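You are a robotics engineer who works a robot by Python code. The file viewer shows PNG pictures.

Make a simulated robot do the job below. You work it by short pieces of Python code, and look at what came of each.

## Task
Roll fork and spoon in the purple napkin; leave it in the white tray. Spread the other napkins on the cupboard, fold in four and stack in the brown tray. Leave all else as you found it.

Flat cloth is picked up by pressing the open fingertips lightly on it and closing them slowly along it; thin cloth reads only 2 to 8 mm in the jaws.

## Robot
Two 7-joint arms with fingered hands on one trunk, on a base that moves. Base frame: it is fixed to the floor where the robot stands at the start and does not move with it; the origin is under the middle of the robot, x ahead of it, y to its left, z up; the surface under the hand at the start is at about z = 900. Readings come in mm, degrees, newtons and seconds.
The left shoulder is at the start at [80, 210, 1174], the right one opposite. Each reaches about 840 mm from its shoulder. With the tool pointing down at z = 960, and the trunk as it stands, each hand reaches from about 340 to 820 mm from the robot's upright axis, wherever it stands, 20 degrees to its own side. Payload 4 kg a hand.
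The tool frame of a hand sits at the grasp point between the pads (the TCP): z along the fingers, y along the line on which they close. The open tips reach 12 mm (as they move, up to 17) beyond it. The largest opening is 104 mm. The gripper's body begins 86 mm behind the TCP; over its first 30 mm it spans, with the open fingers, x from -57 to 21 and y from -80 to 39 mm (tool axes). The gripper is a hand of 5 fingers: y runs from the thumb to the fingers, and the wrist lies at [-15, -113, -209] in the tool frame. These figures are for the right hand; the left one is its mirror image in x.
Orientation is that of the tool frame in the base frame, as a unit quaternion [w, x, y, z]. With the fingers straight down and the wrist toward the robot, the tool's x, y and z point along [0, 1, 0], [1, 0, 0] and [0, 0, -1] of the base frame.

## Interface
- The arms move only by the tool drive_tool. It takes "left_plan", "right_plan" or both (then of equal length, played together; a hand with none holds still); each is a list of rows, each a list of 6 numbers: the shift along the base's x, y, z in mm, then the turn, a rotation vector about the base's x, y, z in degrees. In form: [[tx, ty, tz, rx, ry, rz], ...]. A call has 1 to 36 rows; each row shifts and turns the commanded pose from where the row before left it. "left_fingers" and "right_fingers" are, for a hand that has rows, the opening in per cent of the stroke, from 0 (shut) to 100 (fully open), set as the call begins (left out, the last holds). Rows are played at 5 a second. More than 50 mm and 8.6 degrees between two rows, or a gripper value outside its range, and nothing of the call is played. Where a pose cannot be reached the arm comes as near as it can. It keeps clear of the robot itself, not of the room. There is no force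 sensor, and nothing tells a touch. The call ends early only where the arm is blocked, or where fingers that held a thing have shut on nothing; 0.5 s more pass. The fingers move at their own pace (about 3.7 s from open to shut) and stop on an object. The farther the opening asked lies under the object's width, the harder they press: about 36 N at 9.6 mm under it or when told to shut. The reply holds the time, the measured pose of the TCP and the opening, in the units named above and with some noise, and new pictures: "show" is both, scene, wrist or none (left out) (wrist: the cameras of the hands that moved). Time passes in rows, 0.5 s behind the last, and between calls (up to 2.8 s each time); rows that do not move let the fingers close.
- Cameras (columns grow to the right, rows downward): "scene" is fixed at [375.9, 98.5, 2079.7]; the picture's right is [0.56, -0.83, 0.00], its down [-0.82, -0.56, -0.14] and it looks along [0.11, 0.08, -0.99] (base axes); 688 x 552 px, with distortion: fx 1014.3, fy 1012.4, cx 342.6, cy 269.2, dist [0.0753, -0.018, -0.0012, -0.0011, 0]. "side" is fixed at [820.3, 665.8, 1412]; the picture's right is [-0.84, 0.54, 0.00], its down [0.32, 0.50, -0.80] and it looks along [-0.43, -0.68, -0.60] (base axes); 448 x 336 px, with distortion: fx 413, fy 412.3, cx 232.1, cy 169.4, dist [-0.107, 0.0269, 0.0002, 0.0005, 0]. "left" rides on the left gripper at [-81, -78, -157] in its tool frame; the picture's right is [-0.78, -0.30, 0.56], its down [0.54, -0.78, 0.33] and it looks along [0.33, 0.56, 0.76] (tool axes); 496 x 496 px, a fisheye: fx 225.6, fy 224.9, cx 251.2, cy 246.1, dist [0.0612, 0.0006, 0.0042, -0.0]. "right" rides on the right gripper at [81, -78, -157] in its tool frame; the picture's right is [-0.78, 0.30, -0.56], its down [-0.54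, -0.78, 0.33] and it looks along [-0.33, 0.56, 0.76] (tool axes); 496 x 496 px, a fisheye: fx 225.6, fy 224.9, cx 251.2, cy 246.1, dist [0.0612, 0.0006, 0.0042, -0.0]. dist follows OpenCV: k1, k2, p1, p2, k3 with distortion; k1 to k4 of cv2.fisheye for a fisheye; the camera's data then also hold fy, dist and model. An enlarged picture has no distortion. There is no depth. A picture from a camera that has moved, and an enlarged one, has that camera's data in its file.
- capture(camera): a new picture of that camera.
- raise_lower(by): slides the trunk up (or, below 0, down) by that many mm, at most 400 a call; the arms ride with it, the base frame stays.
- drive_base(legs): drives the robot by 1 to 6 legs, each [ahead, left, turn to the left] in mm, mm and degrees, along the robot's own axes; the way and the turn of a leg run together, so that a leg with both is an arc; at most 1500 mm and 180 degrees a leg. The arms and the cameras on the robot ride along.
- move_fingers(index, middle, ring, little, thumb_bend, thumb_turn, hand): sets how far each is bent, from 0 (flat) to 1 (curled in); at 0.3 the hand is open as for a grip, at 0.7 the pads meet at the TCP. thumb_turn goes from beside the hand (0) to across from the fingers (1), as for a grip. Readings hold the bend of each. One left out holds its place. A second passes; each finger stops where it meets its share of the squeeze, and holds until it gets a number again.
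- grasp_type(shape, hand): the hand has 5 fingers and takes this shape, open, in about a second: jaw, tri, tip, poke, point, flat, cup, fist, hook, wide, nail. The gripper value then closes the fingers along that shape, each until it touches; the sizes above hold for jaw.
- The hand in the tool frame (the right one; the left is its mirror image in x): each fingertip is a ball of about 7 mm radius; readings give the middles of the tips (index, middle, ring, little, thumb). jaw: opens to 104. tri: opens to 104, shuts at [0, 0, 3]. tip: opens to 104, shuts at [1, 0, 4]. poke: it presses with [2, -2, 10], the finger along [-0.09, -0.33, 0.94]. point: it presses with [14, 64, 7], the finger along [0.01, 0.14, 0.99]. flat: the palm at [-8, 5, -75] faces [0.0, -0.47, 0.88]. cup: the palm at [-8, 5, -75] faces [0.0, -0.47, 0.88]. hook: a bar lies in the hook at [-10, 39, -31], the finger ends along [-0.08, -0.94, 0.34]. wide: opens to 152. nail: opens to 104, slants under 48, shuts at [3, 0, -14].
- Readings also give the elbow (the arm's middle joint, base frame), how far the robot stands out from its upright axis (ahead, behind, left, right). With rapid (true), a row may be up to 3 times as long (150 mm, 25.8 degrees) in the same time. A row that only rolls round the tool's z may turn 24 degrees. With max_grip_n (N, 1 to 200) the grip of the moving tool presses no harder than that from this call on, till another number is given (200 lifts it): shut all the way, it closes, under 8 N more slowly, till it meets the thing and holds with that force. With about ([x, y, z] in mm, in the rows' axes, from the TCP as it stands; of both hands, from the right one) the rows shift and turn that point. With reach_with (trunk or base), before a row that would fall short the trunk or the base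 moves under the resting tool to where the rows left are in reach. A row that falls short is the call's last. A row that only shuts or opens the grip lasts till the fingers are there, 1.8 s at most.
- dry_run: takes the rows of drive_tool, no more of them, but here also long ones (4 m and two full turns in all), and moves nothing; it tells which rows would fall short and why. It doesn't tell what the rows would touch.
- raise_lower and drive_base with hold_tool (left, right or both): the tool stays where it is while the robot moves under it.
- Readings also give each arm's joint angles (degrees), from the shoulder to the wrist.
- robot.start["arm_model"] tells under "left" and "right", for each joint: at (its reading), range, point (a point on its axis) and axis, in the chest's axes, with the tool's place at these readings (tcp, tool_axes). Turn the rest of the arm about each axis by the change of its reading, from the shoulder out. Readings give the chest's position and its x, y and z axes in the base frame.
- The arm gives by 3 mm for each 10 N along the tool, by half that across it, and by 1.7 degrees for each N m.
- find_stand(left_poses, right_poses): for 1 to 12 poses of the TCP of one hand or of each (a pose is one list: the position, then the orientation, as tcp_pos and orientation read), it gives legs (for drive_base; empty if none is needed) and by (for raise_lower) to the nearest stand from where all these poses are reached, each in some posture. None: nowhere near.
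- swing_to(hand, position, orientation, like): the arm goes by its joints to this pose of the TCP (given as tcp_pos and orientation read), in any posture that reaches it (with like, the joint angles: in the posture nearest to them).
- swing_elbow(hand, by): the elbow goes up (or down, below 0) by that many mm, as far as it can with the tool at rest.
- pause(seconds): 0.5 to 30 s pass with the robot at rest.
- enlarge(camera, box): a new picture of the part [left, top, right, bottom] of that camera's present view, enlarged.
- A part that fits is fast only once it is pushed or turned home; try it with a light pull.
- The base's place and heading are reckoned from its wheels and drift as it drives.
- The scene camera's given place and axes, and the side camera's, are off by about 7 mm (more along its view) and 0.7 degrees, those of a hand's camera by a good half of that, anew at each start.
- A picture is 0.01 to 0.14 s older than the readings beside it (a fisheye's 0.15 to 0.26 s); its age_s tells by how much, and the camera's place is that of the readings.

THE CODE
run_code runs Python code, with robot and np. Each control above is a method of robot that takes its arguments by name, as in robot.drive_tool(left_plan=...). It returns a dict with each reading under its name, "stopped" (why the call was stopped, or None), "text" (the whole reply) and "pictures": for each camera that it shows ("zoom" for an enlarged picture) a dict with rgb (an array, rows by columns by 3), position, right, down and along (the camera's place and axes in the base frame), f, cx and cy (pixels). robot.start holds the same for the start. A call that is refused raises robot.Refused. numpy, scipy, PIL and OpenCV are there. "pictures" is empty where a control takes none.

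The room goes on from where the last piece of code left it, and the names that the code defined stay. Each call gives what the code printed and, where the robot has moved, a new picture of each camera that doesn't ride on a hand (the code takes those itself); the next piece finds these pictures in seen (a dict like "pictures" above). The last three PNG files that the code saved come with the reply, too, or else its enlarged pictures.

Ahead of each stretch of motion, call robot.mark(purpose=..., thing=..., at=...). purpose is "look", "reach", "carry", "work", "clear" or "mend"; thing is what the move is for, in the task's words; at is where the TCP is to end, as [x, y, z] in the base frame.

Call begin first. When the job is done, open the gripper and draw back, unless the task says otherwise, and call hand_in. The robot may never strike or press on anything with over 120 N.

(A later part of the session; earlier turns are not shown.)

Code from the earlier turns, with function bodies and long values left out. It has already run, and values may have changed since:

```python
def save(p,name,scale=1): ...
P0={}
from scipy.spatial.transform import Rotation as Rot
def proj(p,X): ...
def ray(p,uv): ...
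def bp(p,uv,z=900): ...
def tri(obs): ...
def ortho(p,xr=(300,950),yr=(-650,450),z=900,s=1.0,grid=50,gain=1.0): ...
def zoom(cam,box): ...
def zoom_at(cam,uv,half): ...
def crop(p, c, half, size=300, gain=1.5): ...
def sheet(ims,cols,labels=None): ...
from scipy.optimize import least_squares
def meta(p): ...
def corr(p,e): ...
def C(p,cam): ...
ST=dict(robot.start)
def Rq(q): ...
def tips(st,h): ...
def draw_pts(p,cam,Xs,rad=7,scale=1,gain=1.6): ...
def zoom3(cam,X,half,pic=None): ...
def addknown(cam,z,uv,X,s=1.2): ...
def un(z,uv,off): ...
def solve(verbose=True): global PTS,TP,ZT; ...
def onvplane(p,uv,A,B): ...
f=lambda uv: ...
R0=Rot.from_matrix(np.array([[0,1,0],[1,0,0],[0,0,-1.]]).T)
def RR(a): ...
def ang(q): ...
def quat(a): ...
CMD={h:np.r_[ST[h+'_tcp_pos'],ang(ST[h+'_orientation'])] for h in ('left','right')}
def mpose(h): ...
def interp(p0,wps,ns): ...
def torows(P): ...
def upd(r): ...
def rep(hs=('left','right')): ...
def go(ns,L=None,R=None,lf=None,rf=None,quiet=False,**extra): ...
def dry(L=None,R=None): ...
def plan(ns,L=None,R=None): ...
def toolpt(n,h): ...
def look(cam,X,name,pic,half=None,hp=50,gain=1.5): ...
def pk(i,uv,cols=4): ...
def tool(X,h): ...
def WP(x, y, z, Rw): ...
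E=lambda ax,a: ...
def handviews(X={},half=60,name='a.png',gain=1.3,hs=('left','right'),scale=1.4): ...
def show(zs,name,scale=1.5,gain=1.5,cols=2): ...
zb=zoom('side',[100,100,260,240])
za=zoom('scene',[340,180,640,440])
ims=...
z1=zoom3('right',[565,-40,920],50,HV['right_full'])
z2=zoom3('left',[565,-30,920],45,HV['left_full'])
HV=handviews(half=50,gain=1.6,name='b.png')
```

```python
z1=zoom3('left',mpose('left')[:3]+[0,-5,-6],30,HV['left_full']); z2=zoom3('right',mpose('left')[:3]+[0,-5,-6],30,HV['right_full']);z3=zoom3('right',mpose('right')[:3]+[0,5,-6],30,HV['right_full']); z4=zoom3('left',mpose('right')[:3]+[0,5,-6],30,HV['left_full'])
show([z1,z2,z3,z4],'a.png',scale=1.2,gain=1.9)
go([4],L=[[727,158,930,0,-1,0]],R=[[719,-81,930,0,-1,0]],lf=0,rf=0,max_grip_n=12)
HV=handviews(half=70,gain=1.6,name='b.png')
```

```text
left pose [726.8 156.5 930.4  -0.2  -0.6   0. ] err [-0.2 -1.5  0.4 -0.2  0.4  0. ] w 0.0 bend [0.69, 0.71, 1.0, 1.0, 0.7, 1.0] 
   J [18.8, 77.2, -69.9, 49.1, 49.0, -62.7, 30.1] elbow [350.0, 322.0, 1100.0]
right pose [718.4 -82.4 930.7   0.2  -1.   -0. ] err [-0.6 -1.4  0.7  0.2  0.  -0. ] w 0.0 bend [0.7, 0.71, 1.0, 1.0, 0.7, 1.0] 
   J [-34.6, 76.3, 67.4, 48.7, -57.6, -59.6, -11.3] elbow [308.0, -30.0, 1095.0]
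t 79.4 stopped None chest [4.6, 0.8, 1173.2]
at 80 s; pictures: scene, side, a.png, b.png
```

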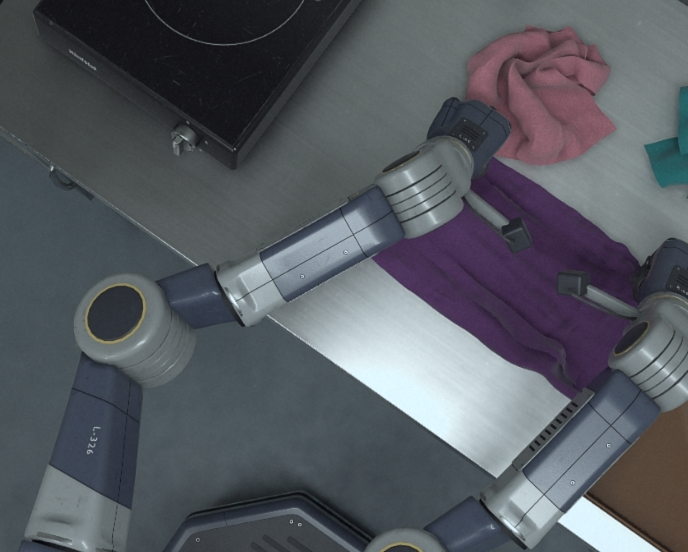

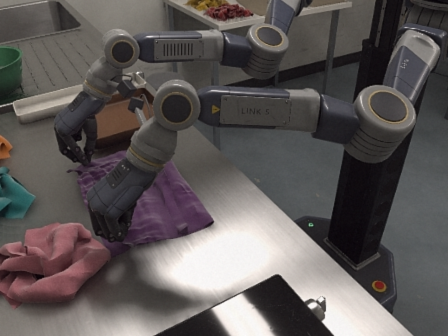

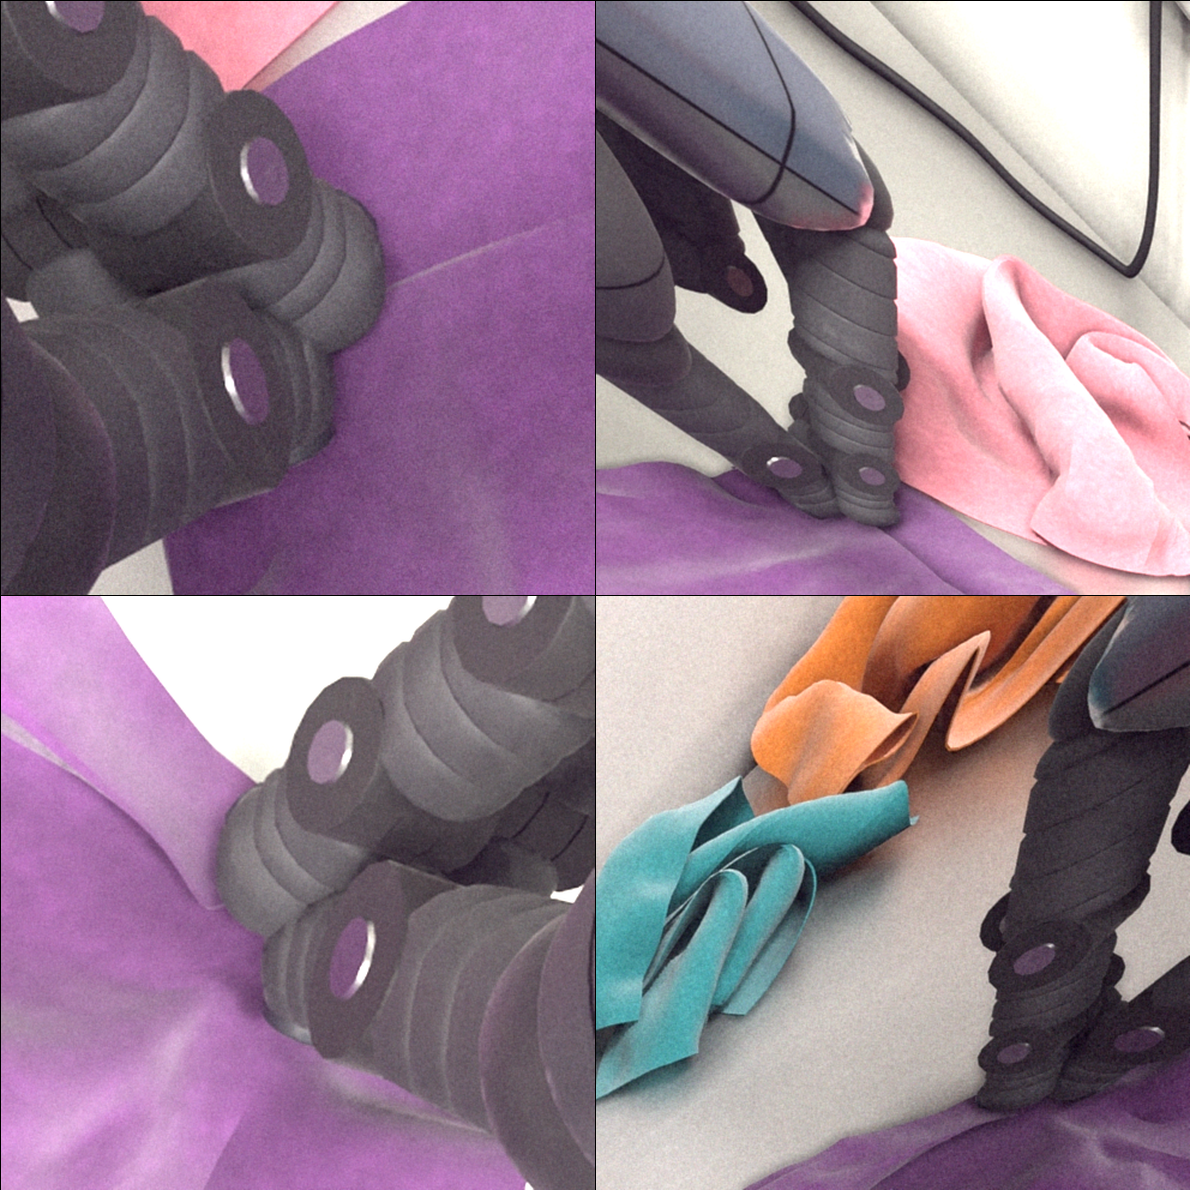

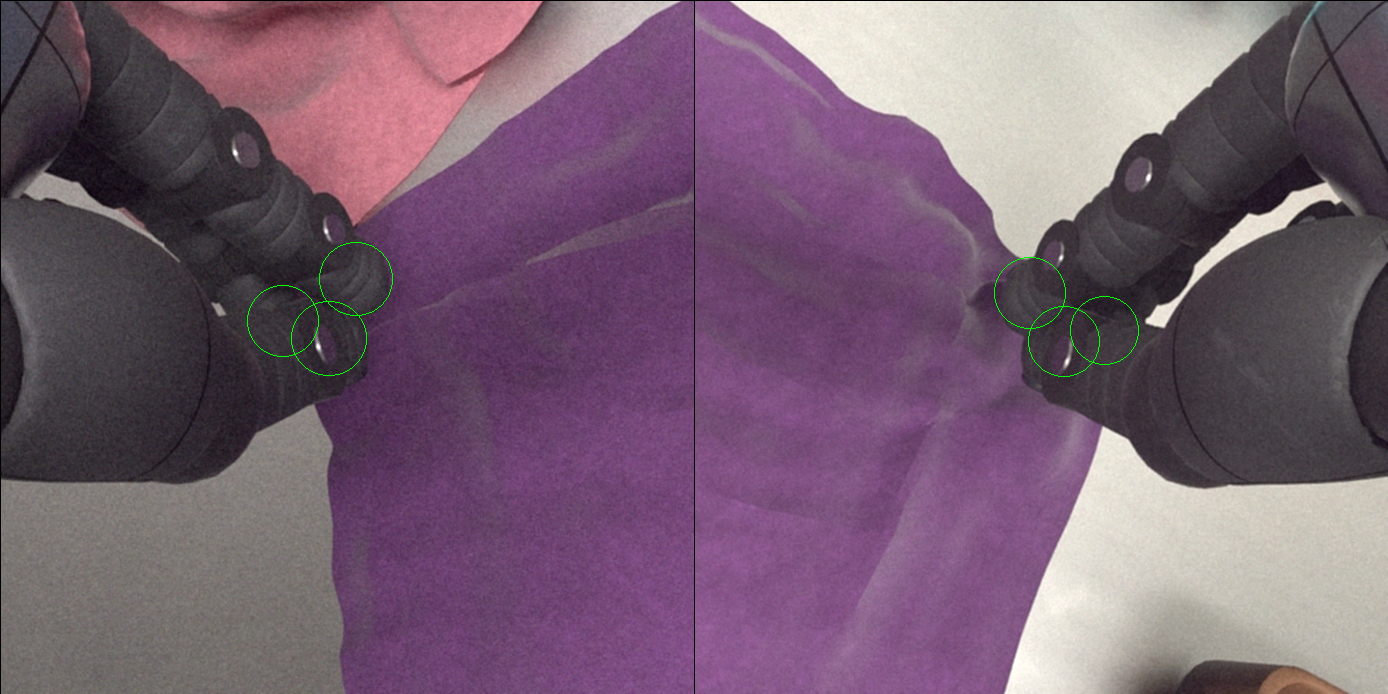

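```python
z3=zoom3('right',mpose('right')[:3]+[0,5,-10],35,HV['right_full']); z4=zoom3('left',mpose('right')[:3]+[0,5,-10],30,HV['left_full']); z5=zoom3('side',mpose('right')[:3],37,seen['side']); z2=zoom3('right',mpose('left')[:3]+[0,-5,-16],35,HV['right_full'])
show([z3,z4,z5,z2],'a.png',scale=1.2,gain=1.7)
ims=[ortho(C(HV[h+'_full'],h),xr=(640,800),yr=(y-90,y+90),z=903,s=3.6,grid=10,gain=1.3) for h,y in (('left',130),('right',-52))]
sheet(ims,2).save('b.png')
```

```text
at 83 s; pictures: a.png, b.png
```

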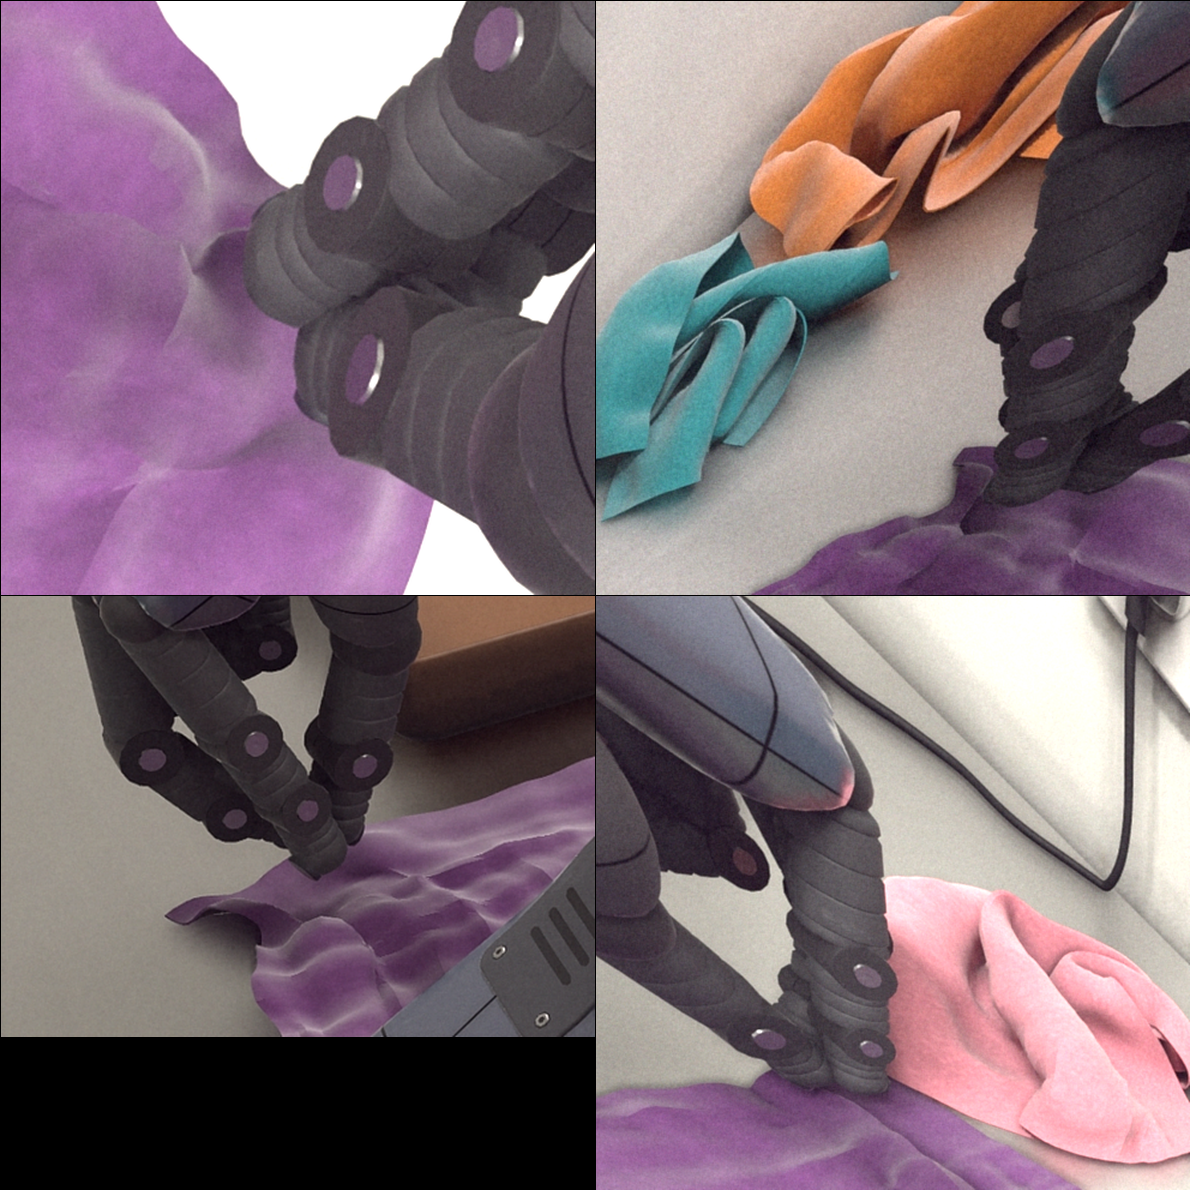

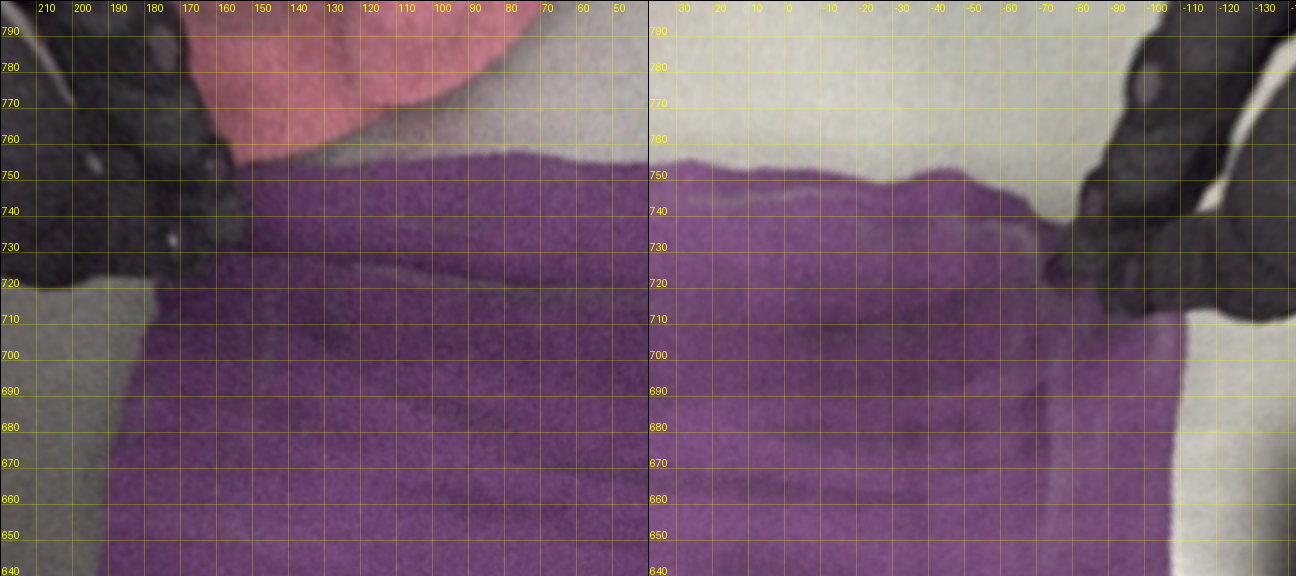

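```python
AM=robot.start['arm_model']
def fk(h,q,chest):
    m=AM[h]; R=np.eye(3); t=np.zeros(3); pts=[]
    for i in range(7):
        p=np.array(m['point'][i]); a=np.array(m['axis'][i]); a=a/np.linalg.norm(a)
        pts.append(R@p+t)
        Ri=Rot.from_rotvec(a*np.radians(q[i]-m['at'][i])).as_matrix()
        t=R@(p-Ri@p)+t; R=R@Ri
    return R@np.array(m['tcp'])+t+chest, R@np.array(m['tool_axes']).T, np.array(pts)+chest
for h in ('left','right'):
    p,Rm,pts=fk(h,ST[h+'_joint angles'],np.array(ST['chest position'])); print(h,p,ST[h+'_tcp_pos'],pts[3],ST[h+'_elbow'])
def ik(h,pose,chest,q0,ez=None):
    rg=np.array(AM[h]['range']); Rt=RR(pose[3:]); q0=np.clip(np.array(q0,float),rg[:,0]+1,rg[:,1]-1)
    def f(q):
        p,Rm,pts=fk(h,q,chest); r=np.r_[p-pose[:3],3*(Rot.from_matrix(Rm)*Rt.inv()).as_rotvec(degrees=True),0.003*(q-q0)]
        return r if ez is None else np.r_[r,0.05*(pts[3][2]-ez)]
    S=least_squares(f,q0,bounds=(rg[:,0],rg[:,1])); return S.x.round(0),round(float(np.linalg.norm(S.fun[:6])),1),fk(h,S.x,chest)[2][3].round(0)
ch=np.array([123,1,1173.])
for h,pose,q0 in [('left',[745,160,912,-90,0,0],ST['left_joint angles']),('right',[730,-85,912,90,0,0],ST['right_joint angles']),('right',[730,-85,912,90,0,0],[23,84,-56,20,90,-99,-100]),('right',[730,-85,912,90,0,0],[-23,84,56,20,-90,-99,100]),('right',[730,-85,912,90,0,0],[23,84,-56,20,90,-99,100]),
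   ('left',[500,160,912,-90,0,0],ST['left_joint angles']),('right',[500,-85,912,90,0,0],ST['right_joint angles']),('right',[500,-85,912,90,0,0],[40,74,-56,90,90,-99,100])]:
    print(h,pose,ik(h,np.array(pose,float),ch,q0))
dry(L=[[625,160,912,-90,0,0],[380,160,912,-90,0,0]],R=[[610,-85,912,90,0,0],[380,-85,912,90,0,0]])
# the base's front
s0=C(P0['scene'],'scene'); r0=C(P0['right'],'right')
print(tri([(s0,(300,492)),(r0,(80,346))]), bp(s0,(300,492),250),bp(s0,(300,492),150),bp(s0,(215,505),200))
z1=zoom('scene',[130,400,450,552]); show([z1],'a.png',1.5); save(HV['right_full'],'r.png',2)
```

```text
left [725.8 155.4 934.3] [726.8, 156.5, 930.4] [ 351.9  320.3 1101.3] [350.0, 322.0, 1100.0]
right [717.6 -83.9 934.8] [718.4, -82.4, 930.7] [ 310.4  -31.6 1095.3] [308.0, -30.0, 1095.0]
left [745, 160, 912, -90, 0, 0] (array([ 19.,  74., -49.,  32.,  84., -92., -82.]), 0.0, array([ 465.,  315., 1078.]))
right [730, -85, 912, 90, 0, 0] (array([ -21.,   78.,   73.,   41.,  -34., -102., -104.]), 0.0, array([ 466.,  -88., 1105.]))
right [730, -85, 912, 90, 0, 0] (array([ 16.,  73., -57.,  42.,  89., -85., -71.]), 0.0, array([ 468., -305., 1073.]))
right [730, -85, 912, 90, 0, 0] (array([-24., 113., 147.,  92., -61., -59., 172.]), 125.9, array([ 441.,  -91., 1308.]))
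right [730, -85, 912, 90, 0, 0] (array([ 14.,  64., -90.,   2., 164., -90., 172.]), 252.3, array([ 457., -295., 1040.]))
left [500, 160, 912, -90, 0, 0] (array([ 63.,  55., -75., 107.,  90., -90., -51.]), 0.0, array([ 293.,  436., 1000.]))
right [500, -85, 912, 90, 0, 0] (array([ -57.,   83.,   96.,  108.,  -57., -115., -137.]), 0.0, array([ 346.,   50., 1137.]))
right [500, -85, 912, 90, 0, 0] (array([ 51.,  56., -76., 108.,  84., -83., -39.]), 0.0, array([ 342., -413., 1001.]))
every row is in reach
left fingertips at the last pose, as now bent (base frame): [[370.0, 156.0, 909.0], [388.0, 156.0, 909.0], [404.0, 165.0, 973.0], [415.0, 167.0, 979.0], [379.0, 164.0, 911.0]]
right fingertips at the last pose, as now bent (base frame): [[370.0, -85.0, 909.0], [388.0, -83.0, 909.0], [404.0, -93.0, 972.0], [415.0, -94.0, 978.0], [380.0, -91.0, 911.0]]
(array([246.4, 108.7, 132.3]), [2.3, 2.3]) [256.7 109.4 250. ] [249.6 109.8 150. ] [148.5 222.7 200. ]
at 84 s; pictures: scene, side, a.png, r.png
```

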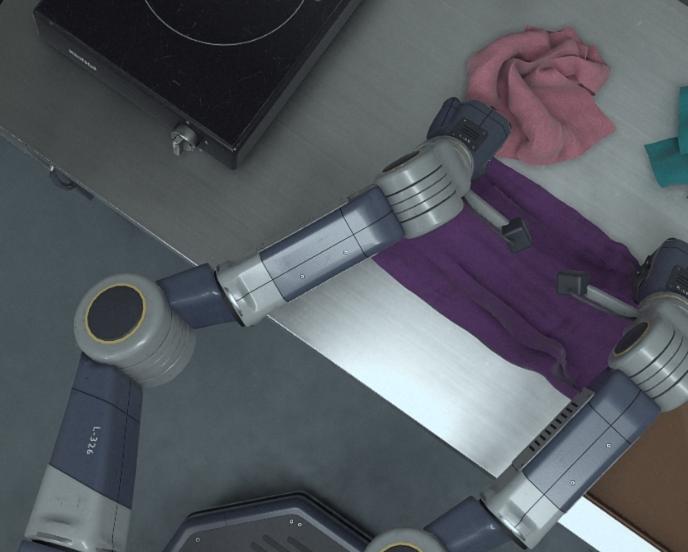

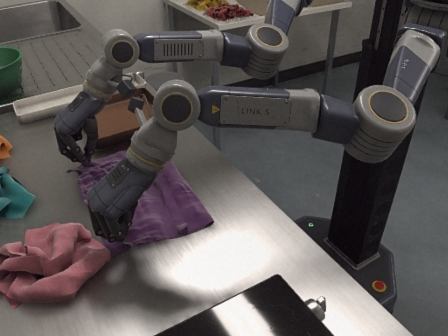

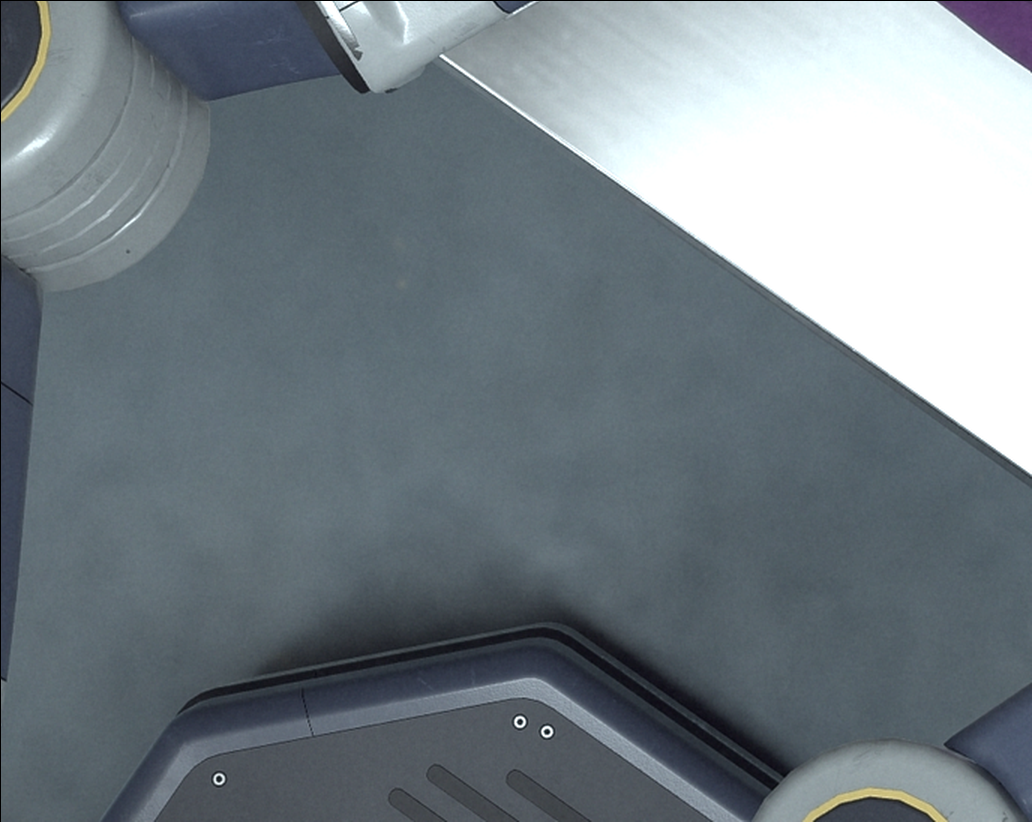

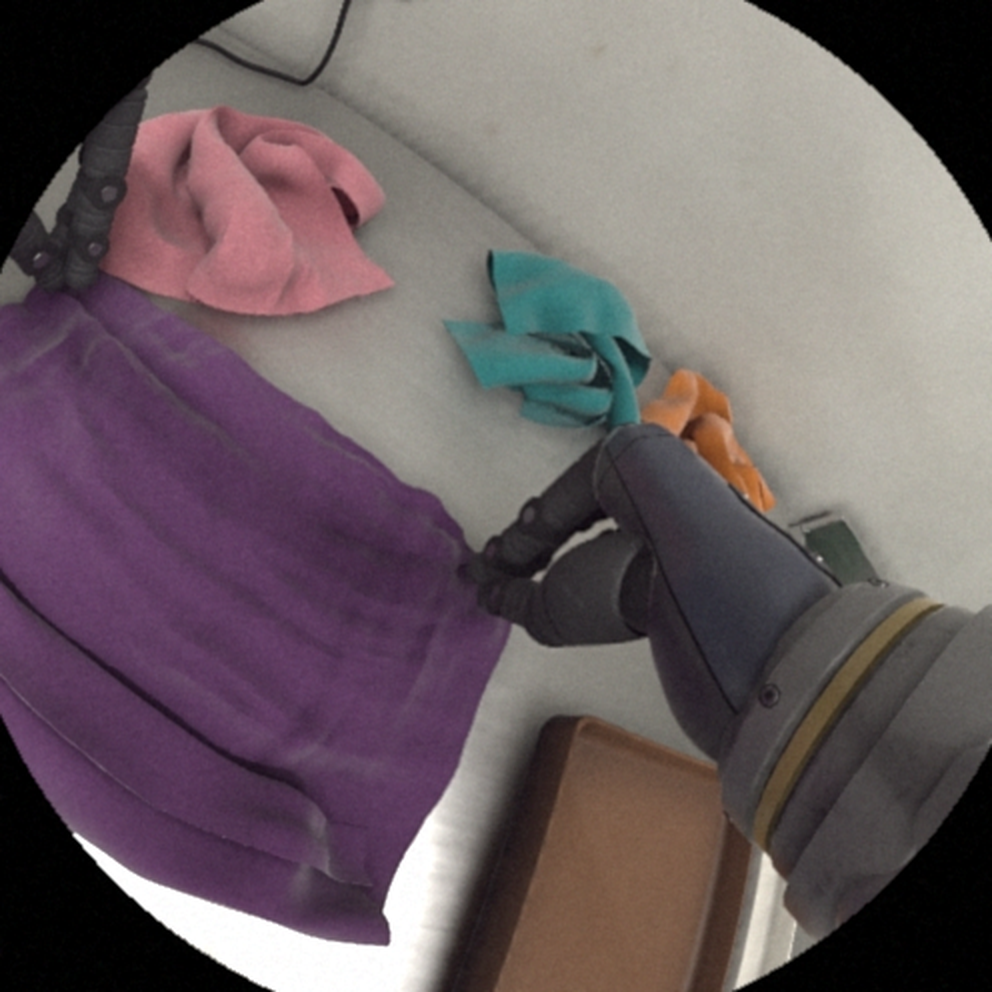

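```python
ch=np.array(ST['chest position'])
qa=ik('right',np.array([660,-100,1010,25,0,0.]),ch,ST['right_joint angles']); qb=ik('right',np.array([600,-85,1000,90,0,0.]),ch,[20,78,-57,42,89,-90,-71]); print(qa,qb)
for t in np.linspace(0,1,9):
    p,Rm,pts=fk('right',qa[0]*(1-t)+qb[0]*t,ch); print(round(t,2),p,(Rot.from_matrix(Rm)*R0.inv()).as_euler('ZYX',degrees=True),pts[3],pts[5])
```

```text
(array([-36.,  83.,  68.,  65., -46., -82., -48.]), 0.0, array([ 312.,  -23., 1129.])) (array([ 18.,  80., -55.,  47.,  92., -92., -63.]), 0.0, array([ 357., -316., 1110.]))
0.0 [ 658.4  -99.4 1011.9] [24.9 -0.   0.1] [ 311.7  -21.8 1129.8] [ 561.9 -161.3 1221. ]
0.12 [ 696.3 -102.  1091.5] [ 31.3 -11.5  -5.9] [ 332.9  -52.8 1123.3] [ 561.9 -175.9 1274.1]
0.25 [ 711.5  -91.3 1152.5] [ 41.5 -18.  -14. ] [ 350.4  -87.1 1117.6] [ 559.  -178.5 1313.8]
0.38 [ 710.9  -71.3 1184.8] [ 53.5 -18.9 -21.6] [ 363.7 -124.1 1113. ] [ 558.  -172.5 1337.2]
0.5 [ 700.7  -50.5 1185.2] [ 64.8 -15.4 -25.9] [ 372.2 -163.  1109.7] [ 561.8 -163.1 1343. ]
0.62 [ 684.1  -37.7 1157.3] [ 74.2  -9.7 -25.3] [ 375.7 -202.7 1107.8] [ 571.7 -156.3 1331. ]
0.75 [ 661.9  -39.2 1110.1] [ 81.6  -4.3 -20. ] [ 374.  -242.3 1107.3] [ 586.2 -157.6 1302.7]
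0.88 [ 633.5  -56.5 1054.4] [ 87.   -0.8 -11. ] [ 367.5 -280.8 1108.1] [ 602.3 -171.7 1260.8]
1.0 [ 599.3  -87.  1000.4] [89.9 -0.1  0.3] [ 356.4 -317.4 1109.9] [ 615.3 -201.1 1209.1]
at 84 s; pictures: none, as the robot has not moved
```

```python
robot.mark(purpose='mend',thing='far edge of the purple napkin',at=[735,152,912])
go([5,10],L=[[708,160,975,-22,0,0],[613,152,985,-90,0,0]],R=[[704,-86,975,6,0,0],[660,-100,1005,25,0,0]],lf=42,rf=42)
r=robot.swing_to(hand='right',position=[600,-80,990],orientation=quat([90,0,0]),like=[18,80,-55,47,92,-92,-63]); upd(r); CMD['right']=np.array([600,-80,990,90,0,0.]); rep(['right'])
r=robot.drive_base(legs=[[120,0,0]]); upd(r); print(r['text'])
for h in CMD: CMD[h]=mpose(h)
HV=handviews(half=110,gain=1.4,name='b.png',X={'left':[740,130,905],'right':[730,-60,905]})
```

```text
left pose [613.2 150.1 985.7 -90.1  -0.3   0.1] err [ 0.2 -1.9  0.7 -0.1 -0.3  0.1] w 43.7 bend [0.53, 0.53, 0.95, 0.96, 0.51, 1.0] 
   J [22.5, 80.2, -54.7, 41.6, 92.6, -94.6, -72.4] elbow [345.0, 337.0, 1111.0]
right pose [ 659.1 -101.6 1006.3   24.9    0.     0. ] err [-0.9 -1.6  1.3 -0.1  0.   0. ] w 45.1 bend [0.54, 0.53, 0.95, 0.96, 0.51, 1.0] 
   J [-36.2, 83.5, 69.8, 65.7, -46.8, -81.2, -49.4] elbow [309.1, -19.0, 1133.0]
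t 87.2 stopped None chest [4.3, 0.9, 1173.5]
right pose [600.1 -80.9 989.7  90.    0.    0. ] err [ 0.1 -0.9 -0.3  0.   0.   0. ] w 45.1 bend [0.54, 0.53, 0.95, 0.96, 0.51, 1.0] 
   J [17.0, 77.9, -51.9, 48.1, 88.1, -92.3, -62.9] elbow [353.0, -310.0, 1098.0]
t 91.8 stopped None chest [4.4, 0.2, 1172.5]
clock: 93.8
left_tcp_pos: [733.2, 147.7, 985.9]
left_orientation: [0.002, 1.0, -0.001, 0.001]
left_gripper_width: 43.7
left_shape: tri
left_bend: [0.53, 0.53, 0.95, 0.96, 0.51, 1.0]
left_fingertips: [[-8.9, 28.7, 3.9], [9.0, 29.2, 4.0], [25.6, -7.3, -56.2], [35.8, -8.5, -62.0], [-0.7, -30.3, 3.4]]
left_joint angles: [22.5, 80.3, -54.7, 41.7, 92.6, -94.6, -72.2]
left_elbow: [465.1, 336.0, 1111.0]
right_tcp_pos: [719.5, -82.1, 990.3]
right_orientation: [0.0, 0.001, 1.0, 0.0]
right_gripper_width: 45.1
right_shape: tri
right_bend: [0.54, 0.53, 0.95, 0.96, 0.51, 1.0]
right_fingertips: [[7.8, 29.7, 3.5], [-7.8, 28.7, 4.4], [-24.9, -6.5, -54.9], [-35.9, -8.2, -62.4], [-1.3, -30.0, 3.4]]
right_joint angles: [17.0, 77.9, -51.8, 48.1, 88.1, -92.3, -62.8]
right_elbow: [472.0, -311.0, 1098.0]
trunk travel left (down, up): [-548.0, 292.0]
robot x, y, heading: [118.6, 2.5, -0.3]
stands out: [680.0, 270.0, 410.0, 380.0]
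chest position: [124.1, -0.4, 1172.5]
chest axes: [[1.0, -0.0022, -0.0039], [0.0022, 1.0, -0.0002], [0.0039, 0.0002, 1.0]]
at 94 s; pictures: scene, side, b.png
```

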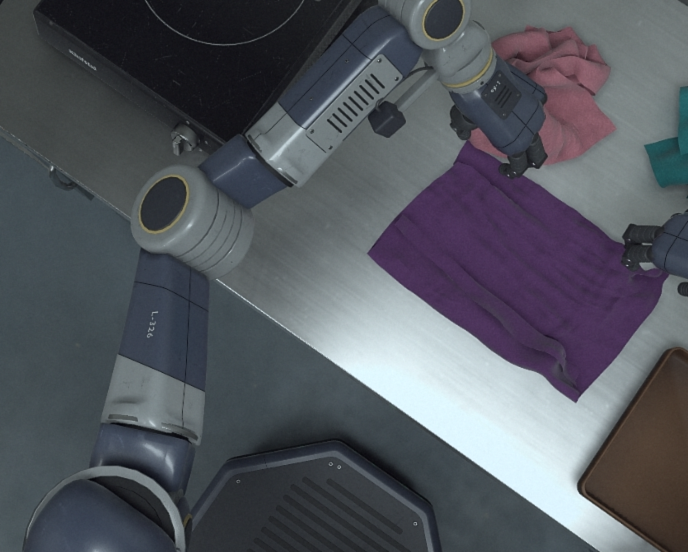

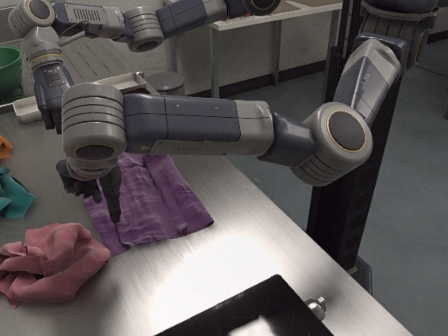

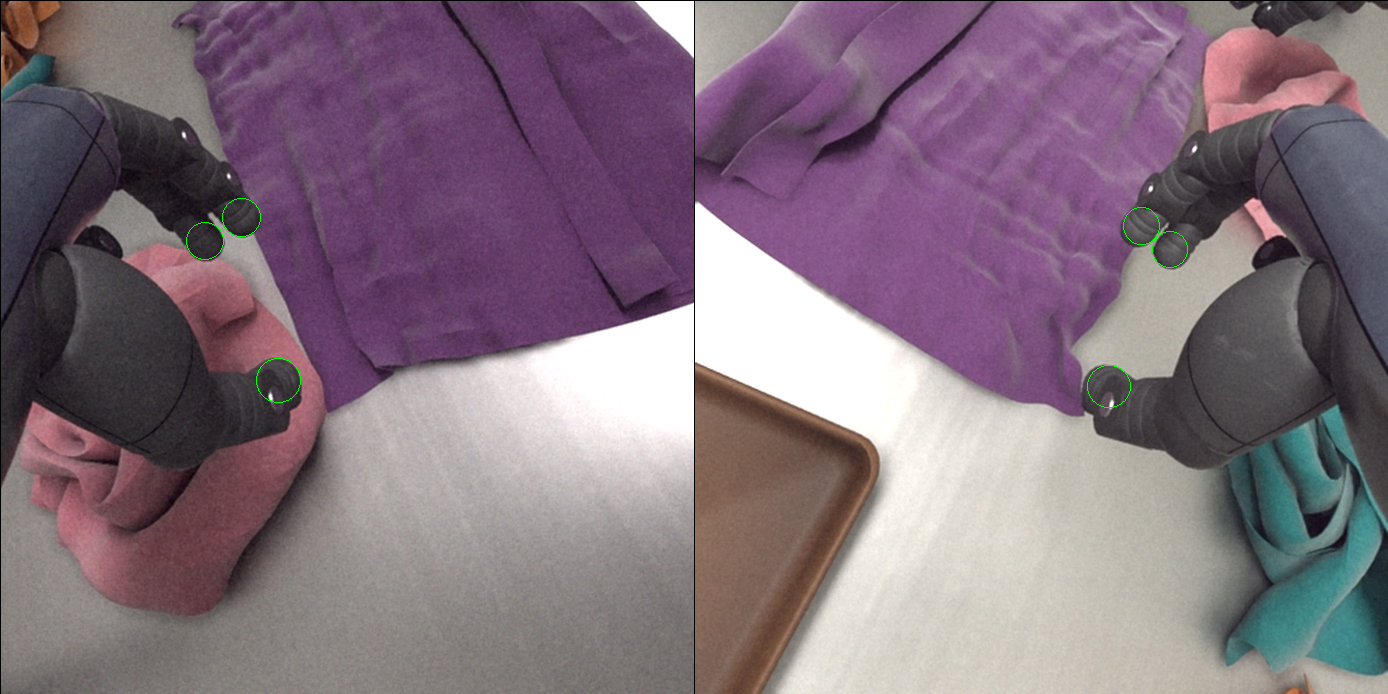

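```python
za=zoom('scene',[350,110,688,420])
kw=dict(xr=(530,800),yr=(-150,230),z=903,s=1.8,grid=20)
ims=[ortho(C(HV['left'],'left'),gain=1.5,**kw),ortho(C(HV['right'],'right'),gain=1.3,**kw),ortho(C(za,'scene'),gain=1.7,**kw)]
sheet(ims,2).save('a.png')
z=zoom3('scene',sum(toolpt('s%d'%i,'left') for i in (1,2,3,4))/4,57,seen['scene'])
draw_pts(z,'scene',[toolpt('s%d'%i,'left') for i in (1,2,3,4)],rad=1.5).save('b.png'); print([proj(C(z,'scene'),toolpt('s%d'%i,'left')) for i in (1,2,3,4)], z['f']/1000)
```

```text
[array([360.3, 392.4]), array([440.2, 275.2]), array([249.6, 274.5]), array([331.7, 156.5])] 6.1258
at 94 s; pictures: a.png, b.png
```

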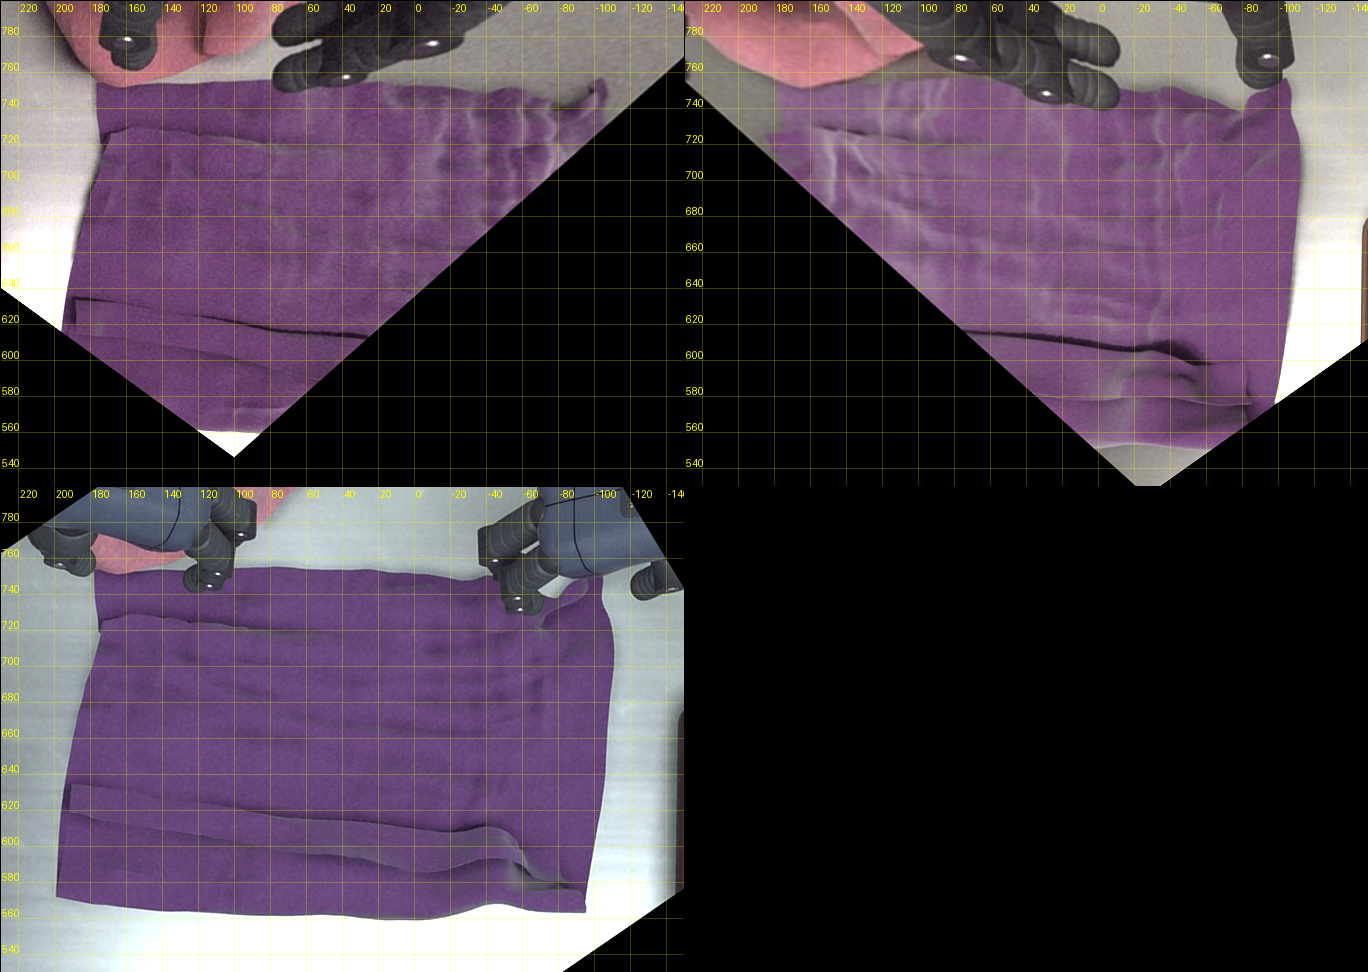

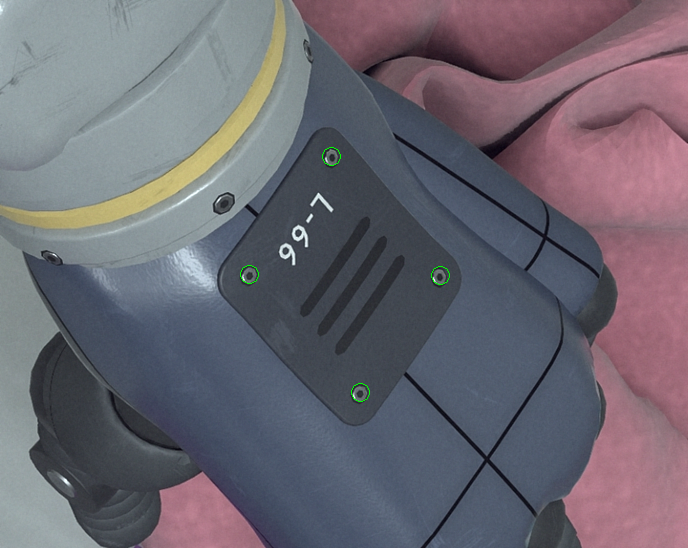

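```python
go([5,4],L=[[741,127,935,-90,-1,0],[742,125,909.3,-90,-1,0]],R=[[732,-73,935,90,-1,0],[733,-71,909.3,90,-1,0]])
robot.mark(purpose='work',thing='far edge of the purple napkin',at=[490,140,920])
go([4],L=[CMD['left']],R=[CMD['right']],lf=22,rf=22,max_grip_n=7)
HV=handviews(half=55,gain=1.6,name='b.png')
```

```text
left pose [741.7 125.  912.5 -90.1  -0.9   0. ] err [-0.3  0.   3.2 -0.1  0.1  0. ] w 43.7 bend [0.53, 0.53, 0.95, 0.96, 0.53, 1.0] 
   J [18.4, 73.8, -54.9, 36.4, 89.3, -87.9, -77.8] elbow [466.0, 314.0, 1078.0]
right pose [732.6 -71.  912.1  89.9  -0.6  -0.2] err [-0.4  0.   2.8 -0.1  0.4 -0.2] w 45.5 bend [0.54, 0.53, 0.95, 0.96, 0.51, 1.0] 
   J [13.5, 71.5, -52.2, 41.1, 84.7, -85.5, -70.9] elbow [468.0, -292.0, 1066.0]
t 96.0 stopped None chest [122.4, -0.5, 1172.7]
left pose [741.8 124.5 911.9 -90.1  -0.9   0. ] err [-0.2 -0.5  2.6 -0.1  0.1  0. ] w 15.9 bend [0.66, 0.66, 0.97, 0.98, 0.63, 1.0] 
   J [18.3, 73.8, -54.9, 36.4, 89.3, -88.0, -77.9] elbow [466.0, 314.0, 1078.0]
right pose [732.6 -70.8 911.7  89.9  -1.1   0. ] err [-0.4  0.2  2.4 -0.1 -0.1  0. ] w 18.5 bend [0.64, 0.65, 0.97, 0.98, 0.63, 1.0] 
   J [13.5, 71.4, -52.0, 40.9, 85.0, -85.5, -71.1] elbow [468.0, -292.0, 1065.0]
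t 98.1 stopped None chest [122.7, -0.6, 1172.6]
at 98 s; pictures: scene, side, b.png
```

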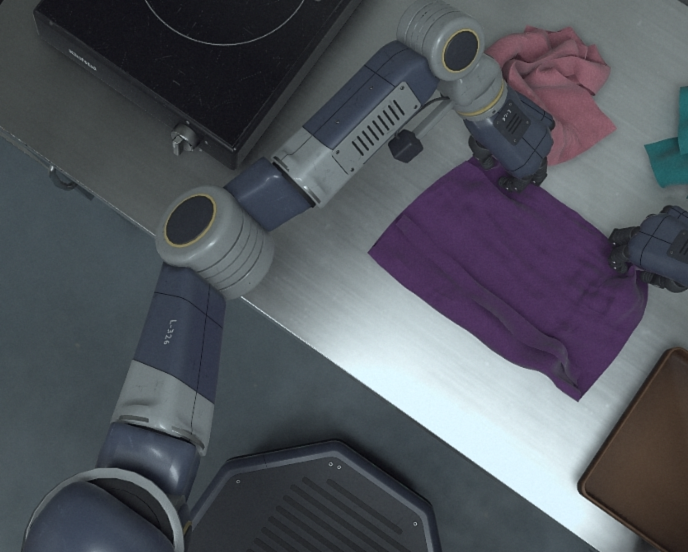

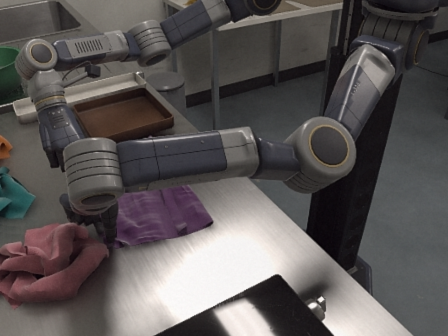

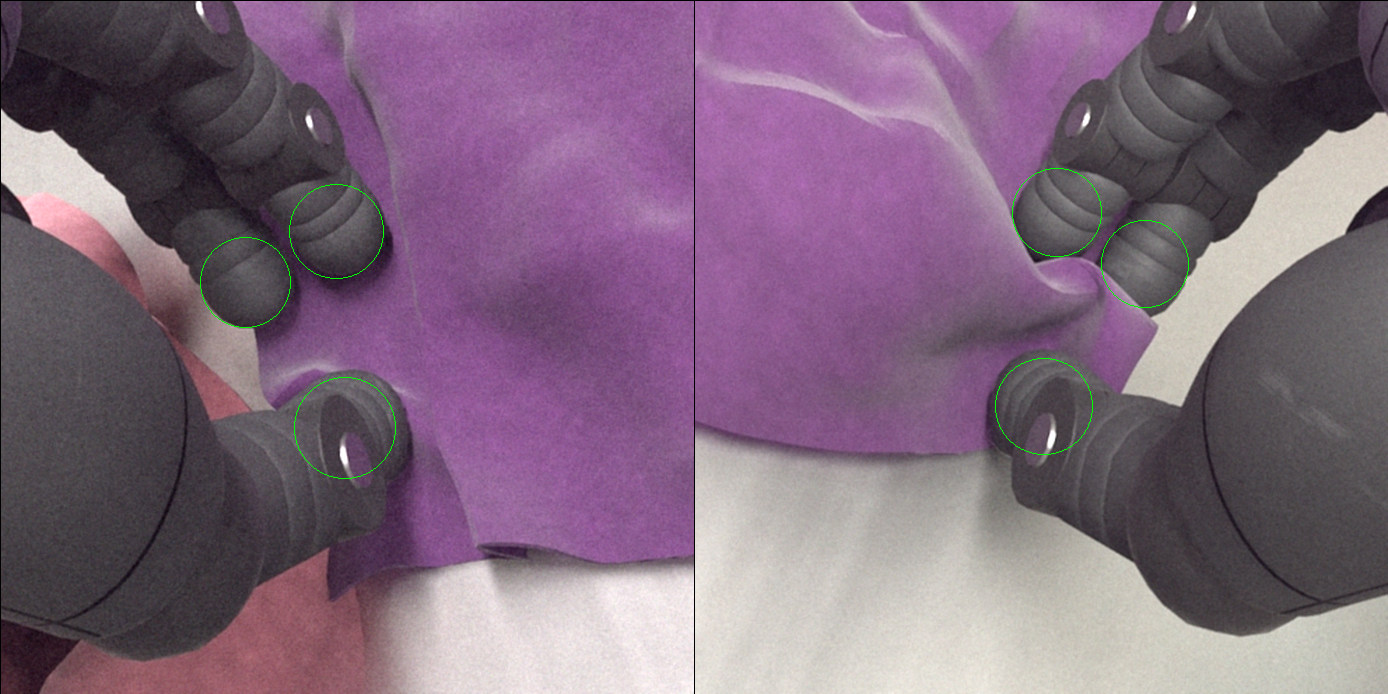

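```python
z1=zoom3('left',mpose('left')[:3]+[0,5,-8],30,HV['left_full']); z2=zoom3('right',mpose('left')[:3]+[0,-5,-6],30,HV['right_full']);z3=zoom3('side',mpose('left')[:3],37,seen['side']); z4=zoom3('scene',mpose('left')[:3],60,seen['scene'])
show([z1,z2,z3,z4],'a.png',scale=1,gain=1.9)
ortho(C(HV['left'],'left'),xr=(690,780),yr=(80,200),z=902.5,s=7,grid=10,gain=1.6).save('b.png'); print(tips(ST,'left'))
```

```text
[[734.3 112.5 907.9]
 [751.4 111.9 908.6]
 [766.5 131.9 969.7]
 [778.5 132.8 975.9]
 [742.4 141.  910.4]]
at 98 s; pictures: a.png, b.png
```

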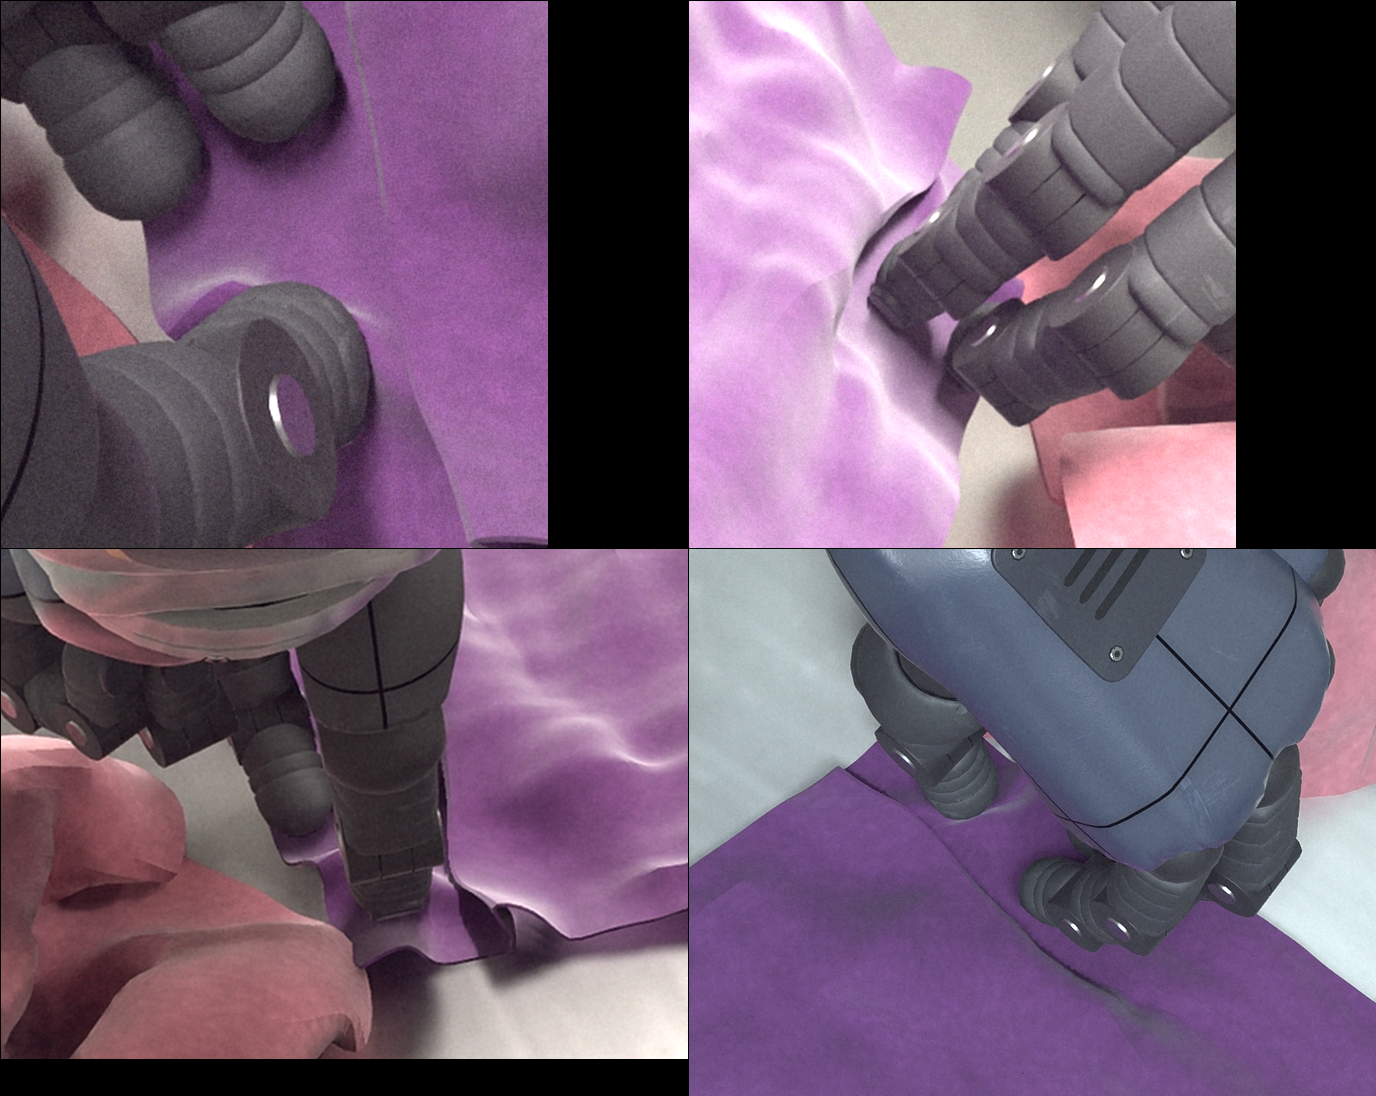

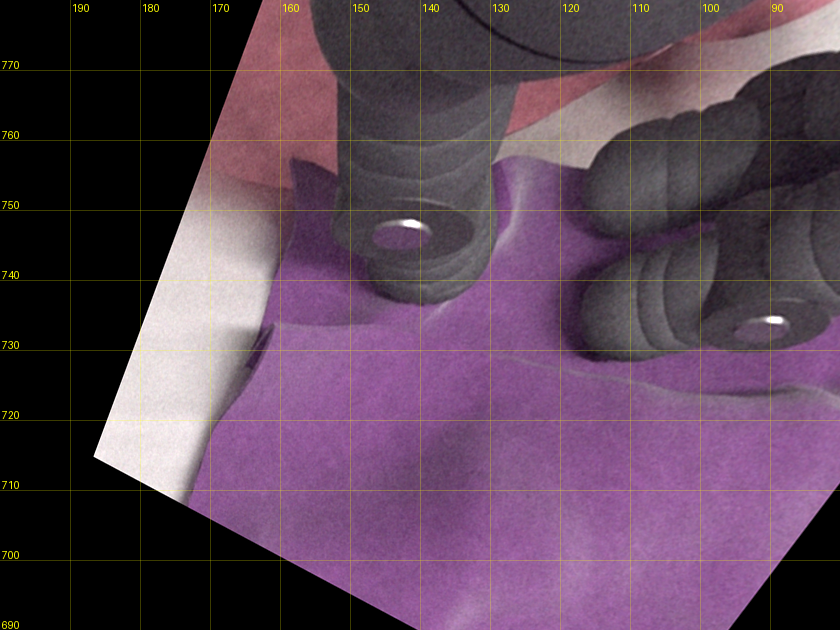

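```python
go([2],L=[[742,125,909.3,-90,0.6,0]],quiet=True)
go([5],L=[CMD['left']],R=[CMD['right']],lf=0,rf=0,max_grip_n=7)
HV=handviews(half=45,gain=1.6,name='a.png')
go([4],L=[[737,125,932,-90,0,0]],R=[[728,-71,932,90,0,0]],lf=0,rf=0,max_grip_n=12)
HV=handviews(half=70,gain=1.6,name='b.png')
```

```text
left pose [741.8 122.8 912.  -90.2   0.2  -0. ] err [-0.2 -2.2  2.7 -0.2 -0.4 -0. ] w 5.2 bend [0.7, 0.71, 1.0, 1.0, 0.67, 1.0] 
   J [17.9, 74.1, -55.4, 36.7, 88.6, -87.9, -77.0] elbow [467.0, 312.0, 1080.0]
right pose [732.3 -69.4 911.6  90.   -1.3   0. ] err [-0.7  1.6  2.3  0.  -0.3  0. ] w 8.9 bend [0.67, 0.7, 1.0, 1.0, 0.67, 1.0] 
   J [13.5, 71.3, -51.9, 40.9, 85.2, -85.5, -71.1] elbow [468.0, -292.0, 1065.0]
t 100.2 stopped None chest [122.7, -0.6, 1172.5]
left pose [736.9 125.2 932.3 -90.2   0.2   0.1] err [-0.1  0.2  0.3 -0.2  0.2  0.1] w 3.7 bend [0.71, 0.71, 1.0, 1.0, 0.68, 1.0] 
   J [20.0, 75.5, -56.7, 40.5, 90.6, -89.0, -74.3] elbow [465.0, 322.0, 1087.0]
right pose [727.9 -70.9 932.   89.9  -0.1   0.2] err [-0.1  0.1  0.  -0.1 -0.1  0.2] w 4.8 bend [0.69, 0.7, 1.0, 1.0, 0.73, 1.0] 
   J [14.7, 73.3, -53.7, 43.9, 86.4, -86.9, -67.7] elbow [469.0, -299.0, 1075.0]
t 102.2 stopped None chest [123.9, -0.4, 1172.6]
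at 102 s; pictures: scene, side, a.png, b.png
```

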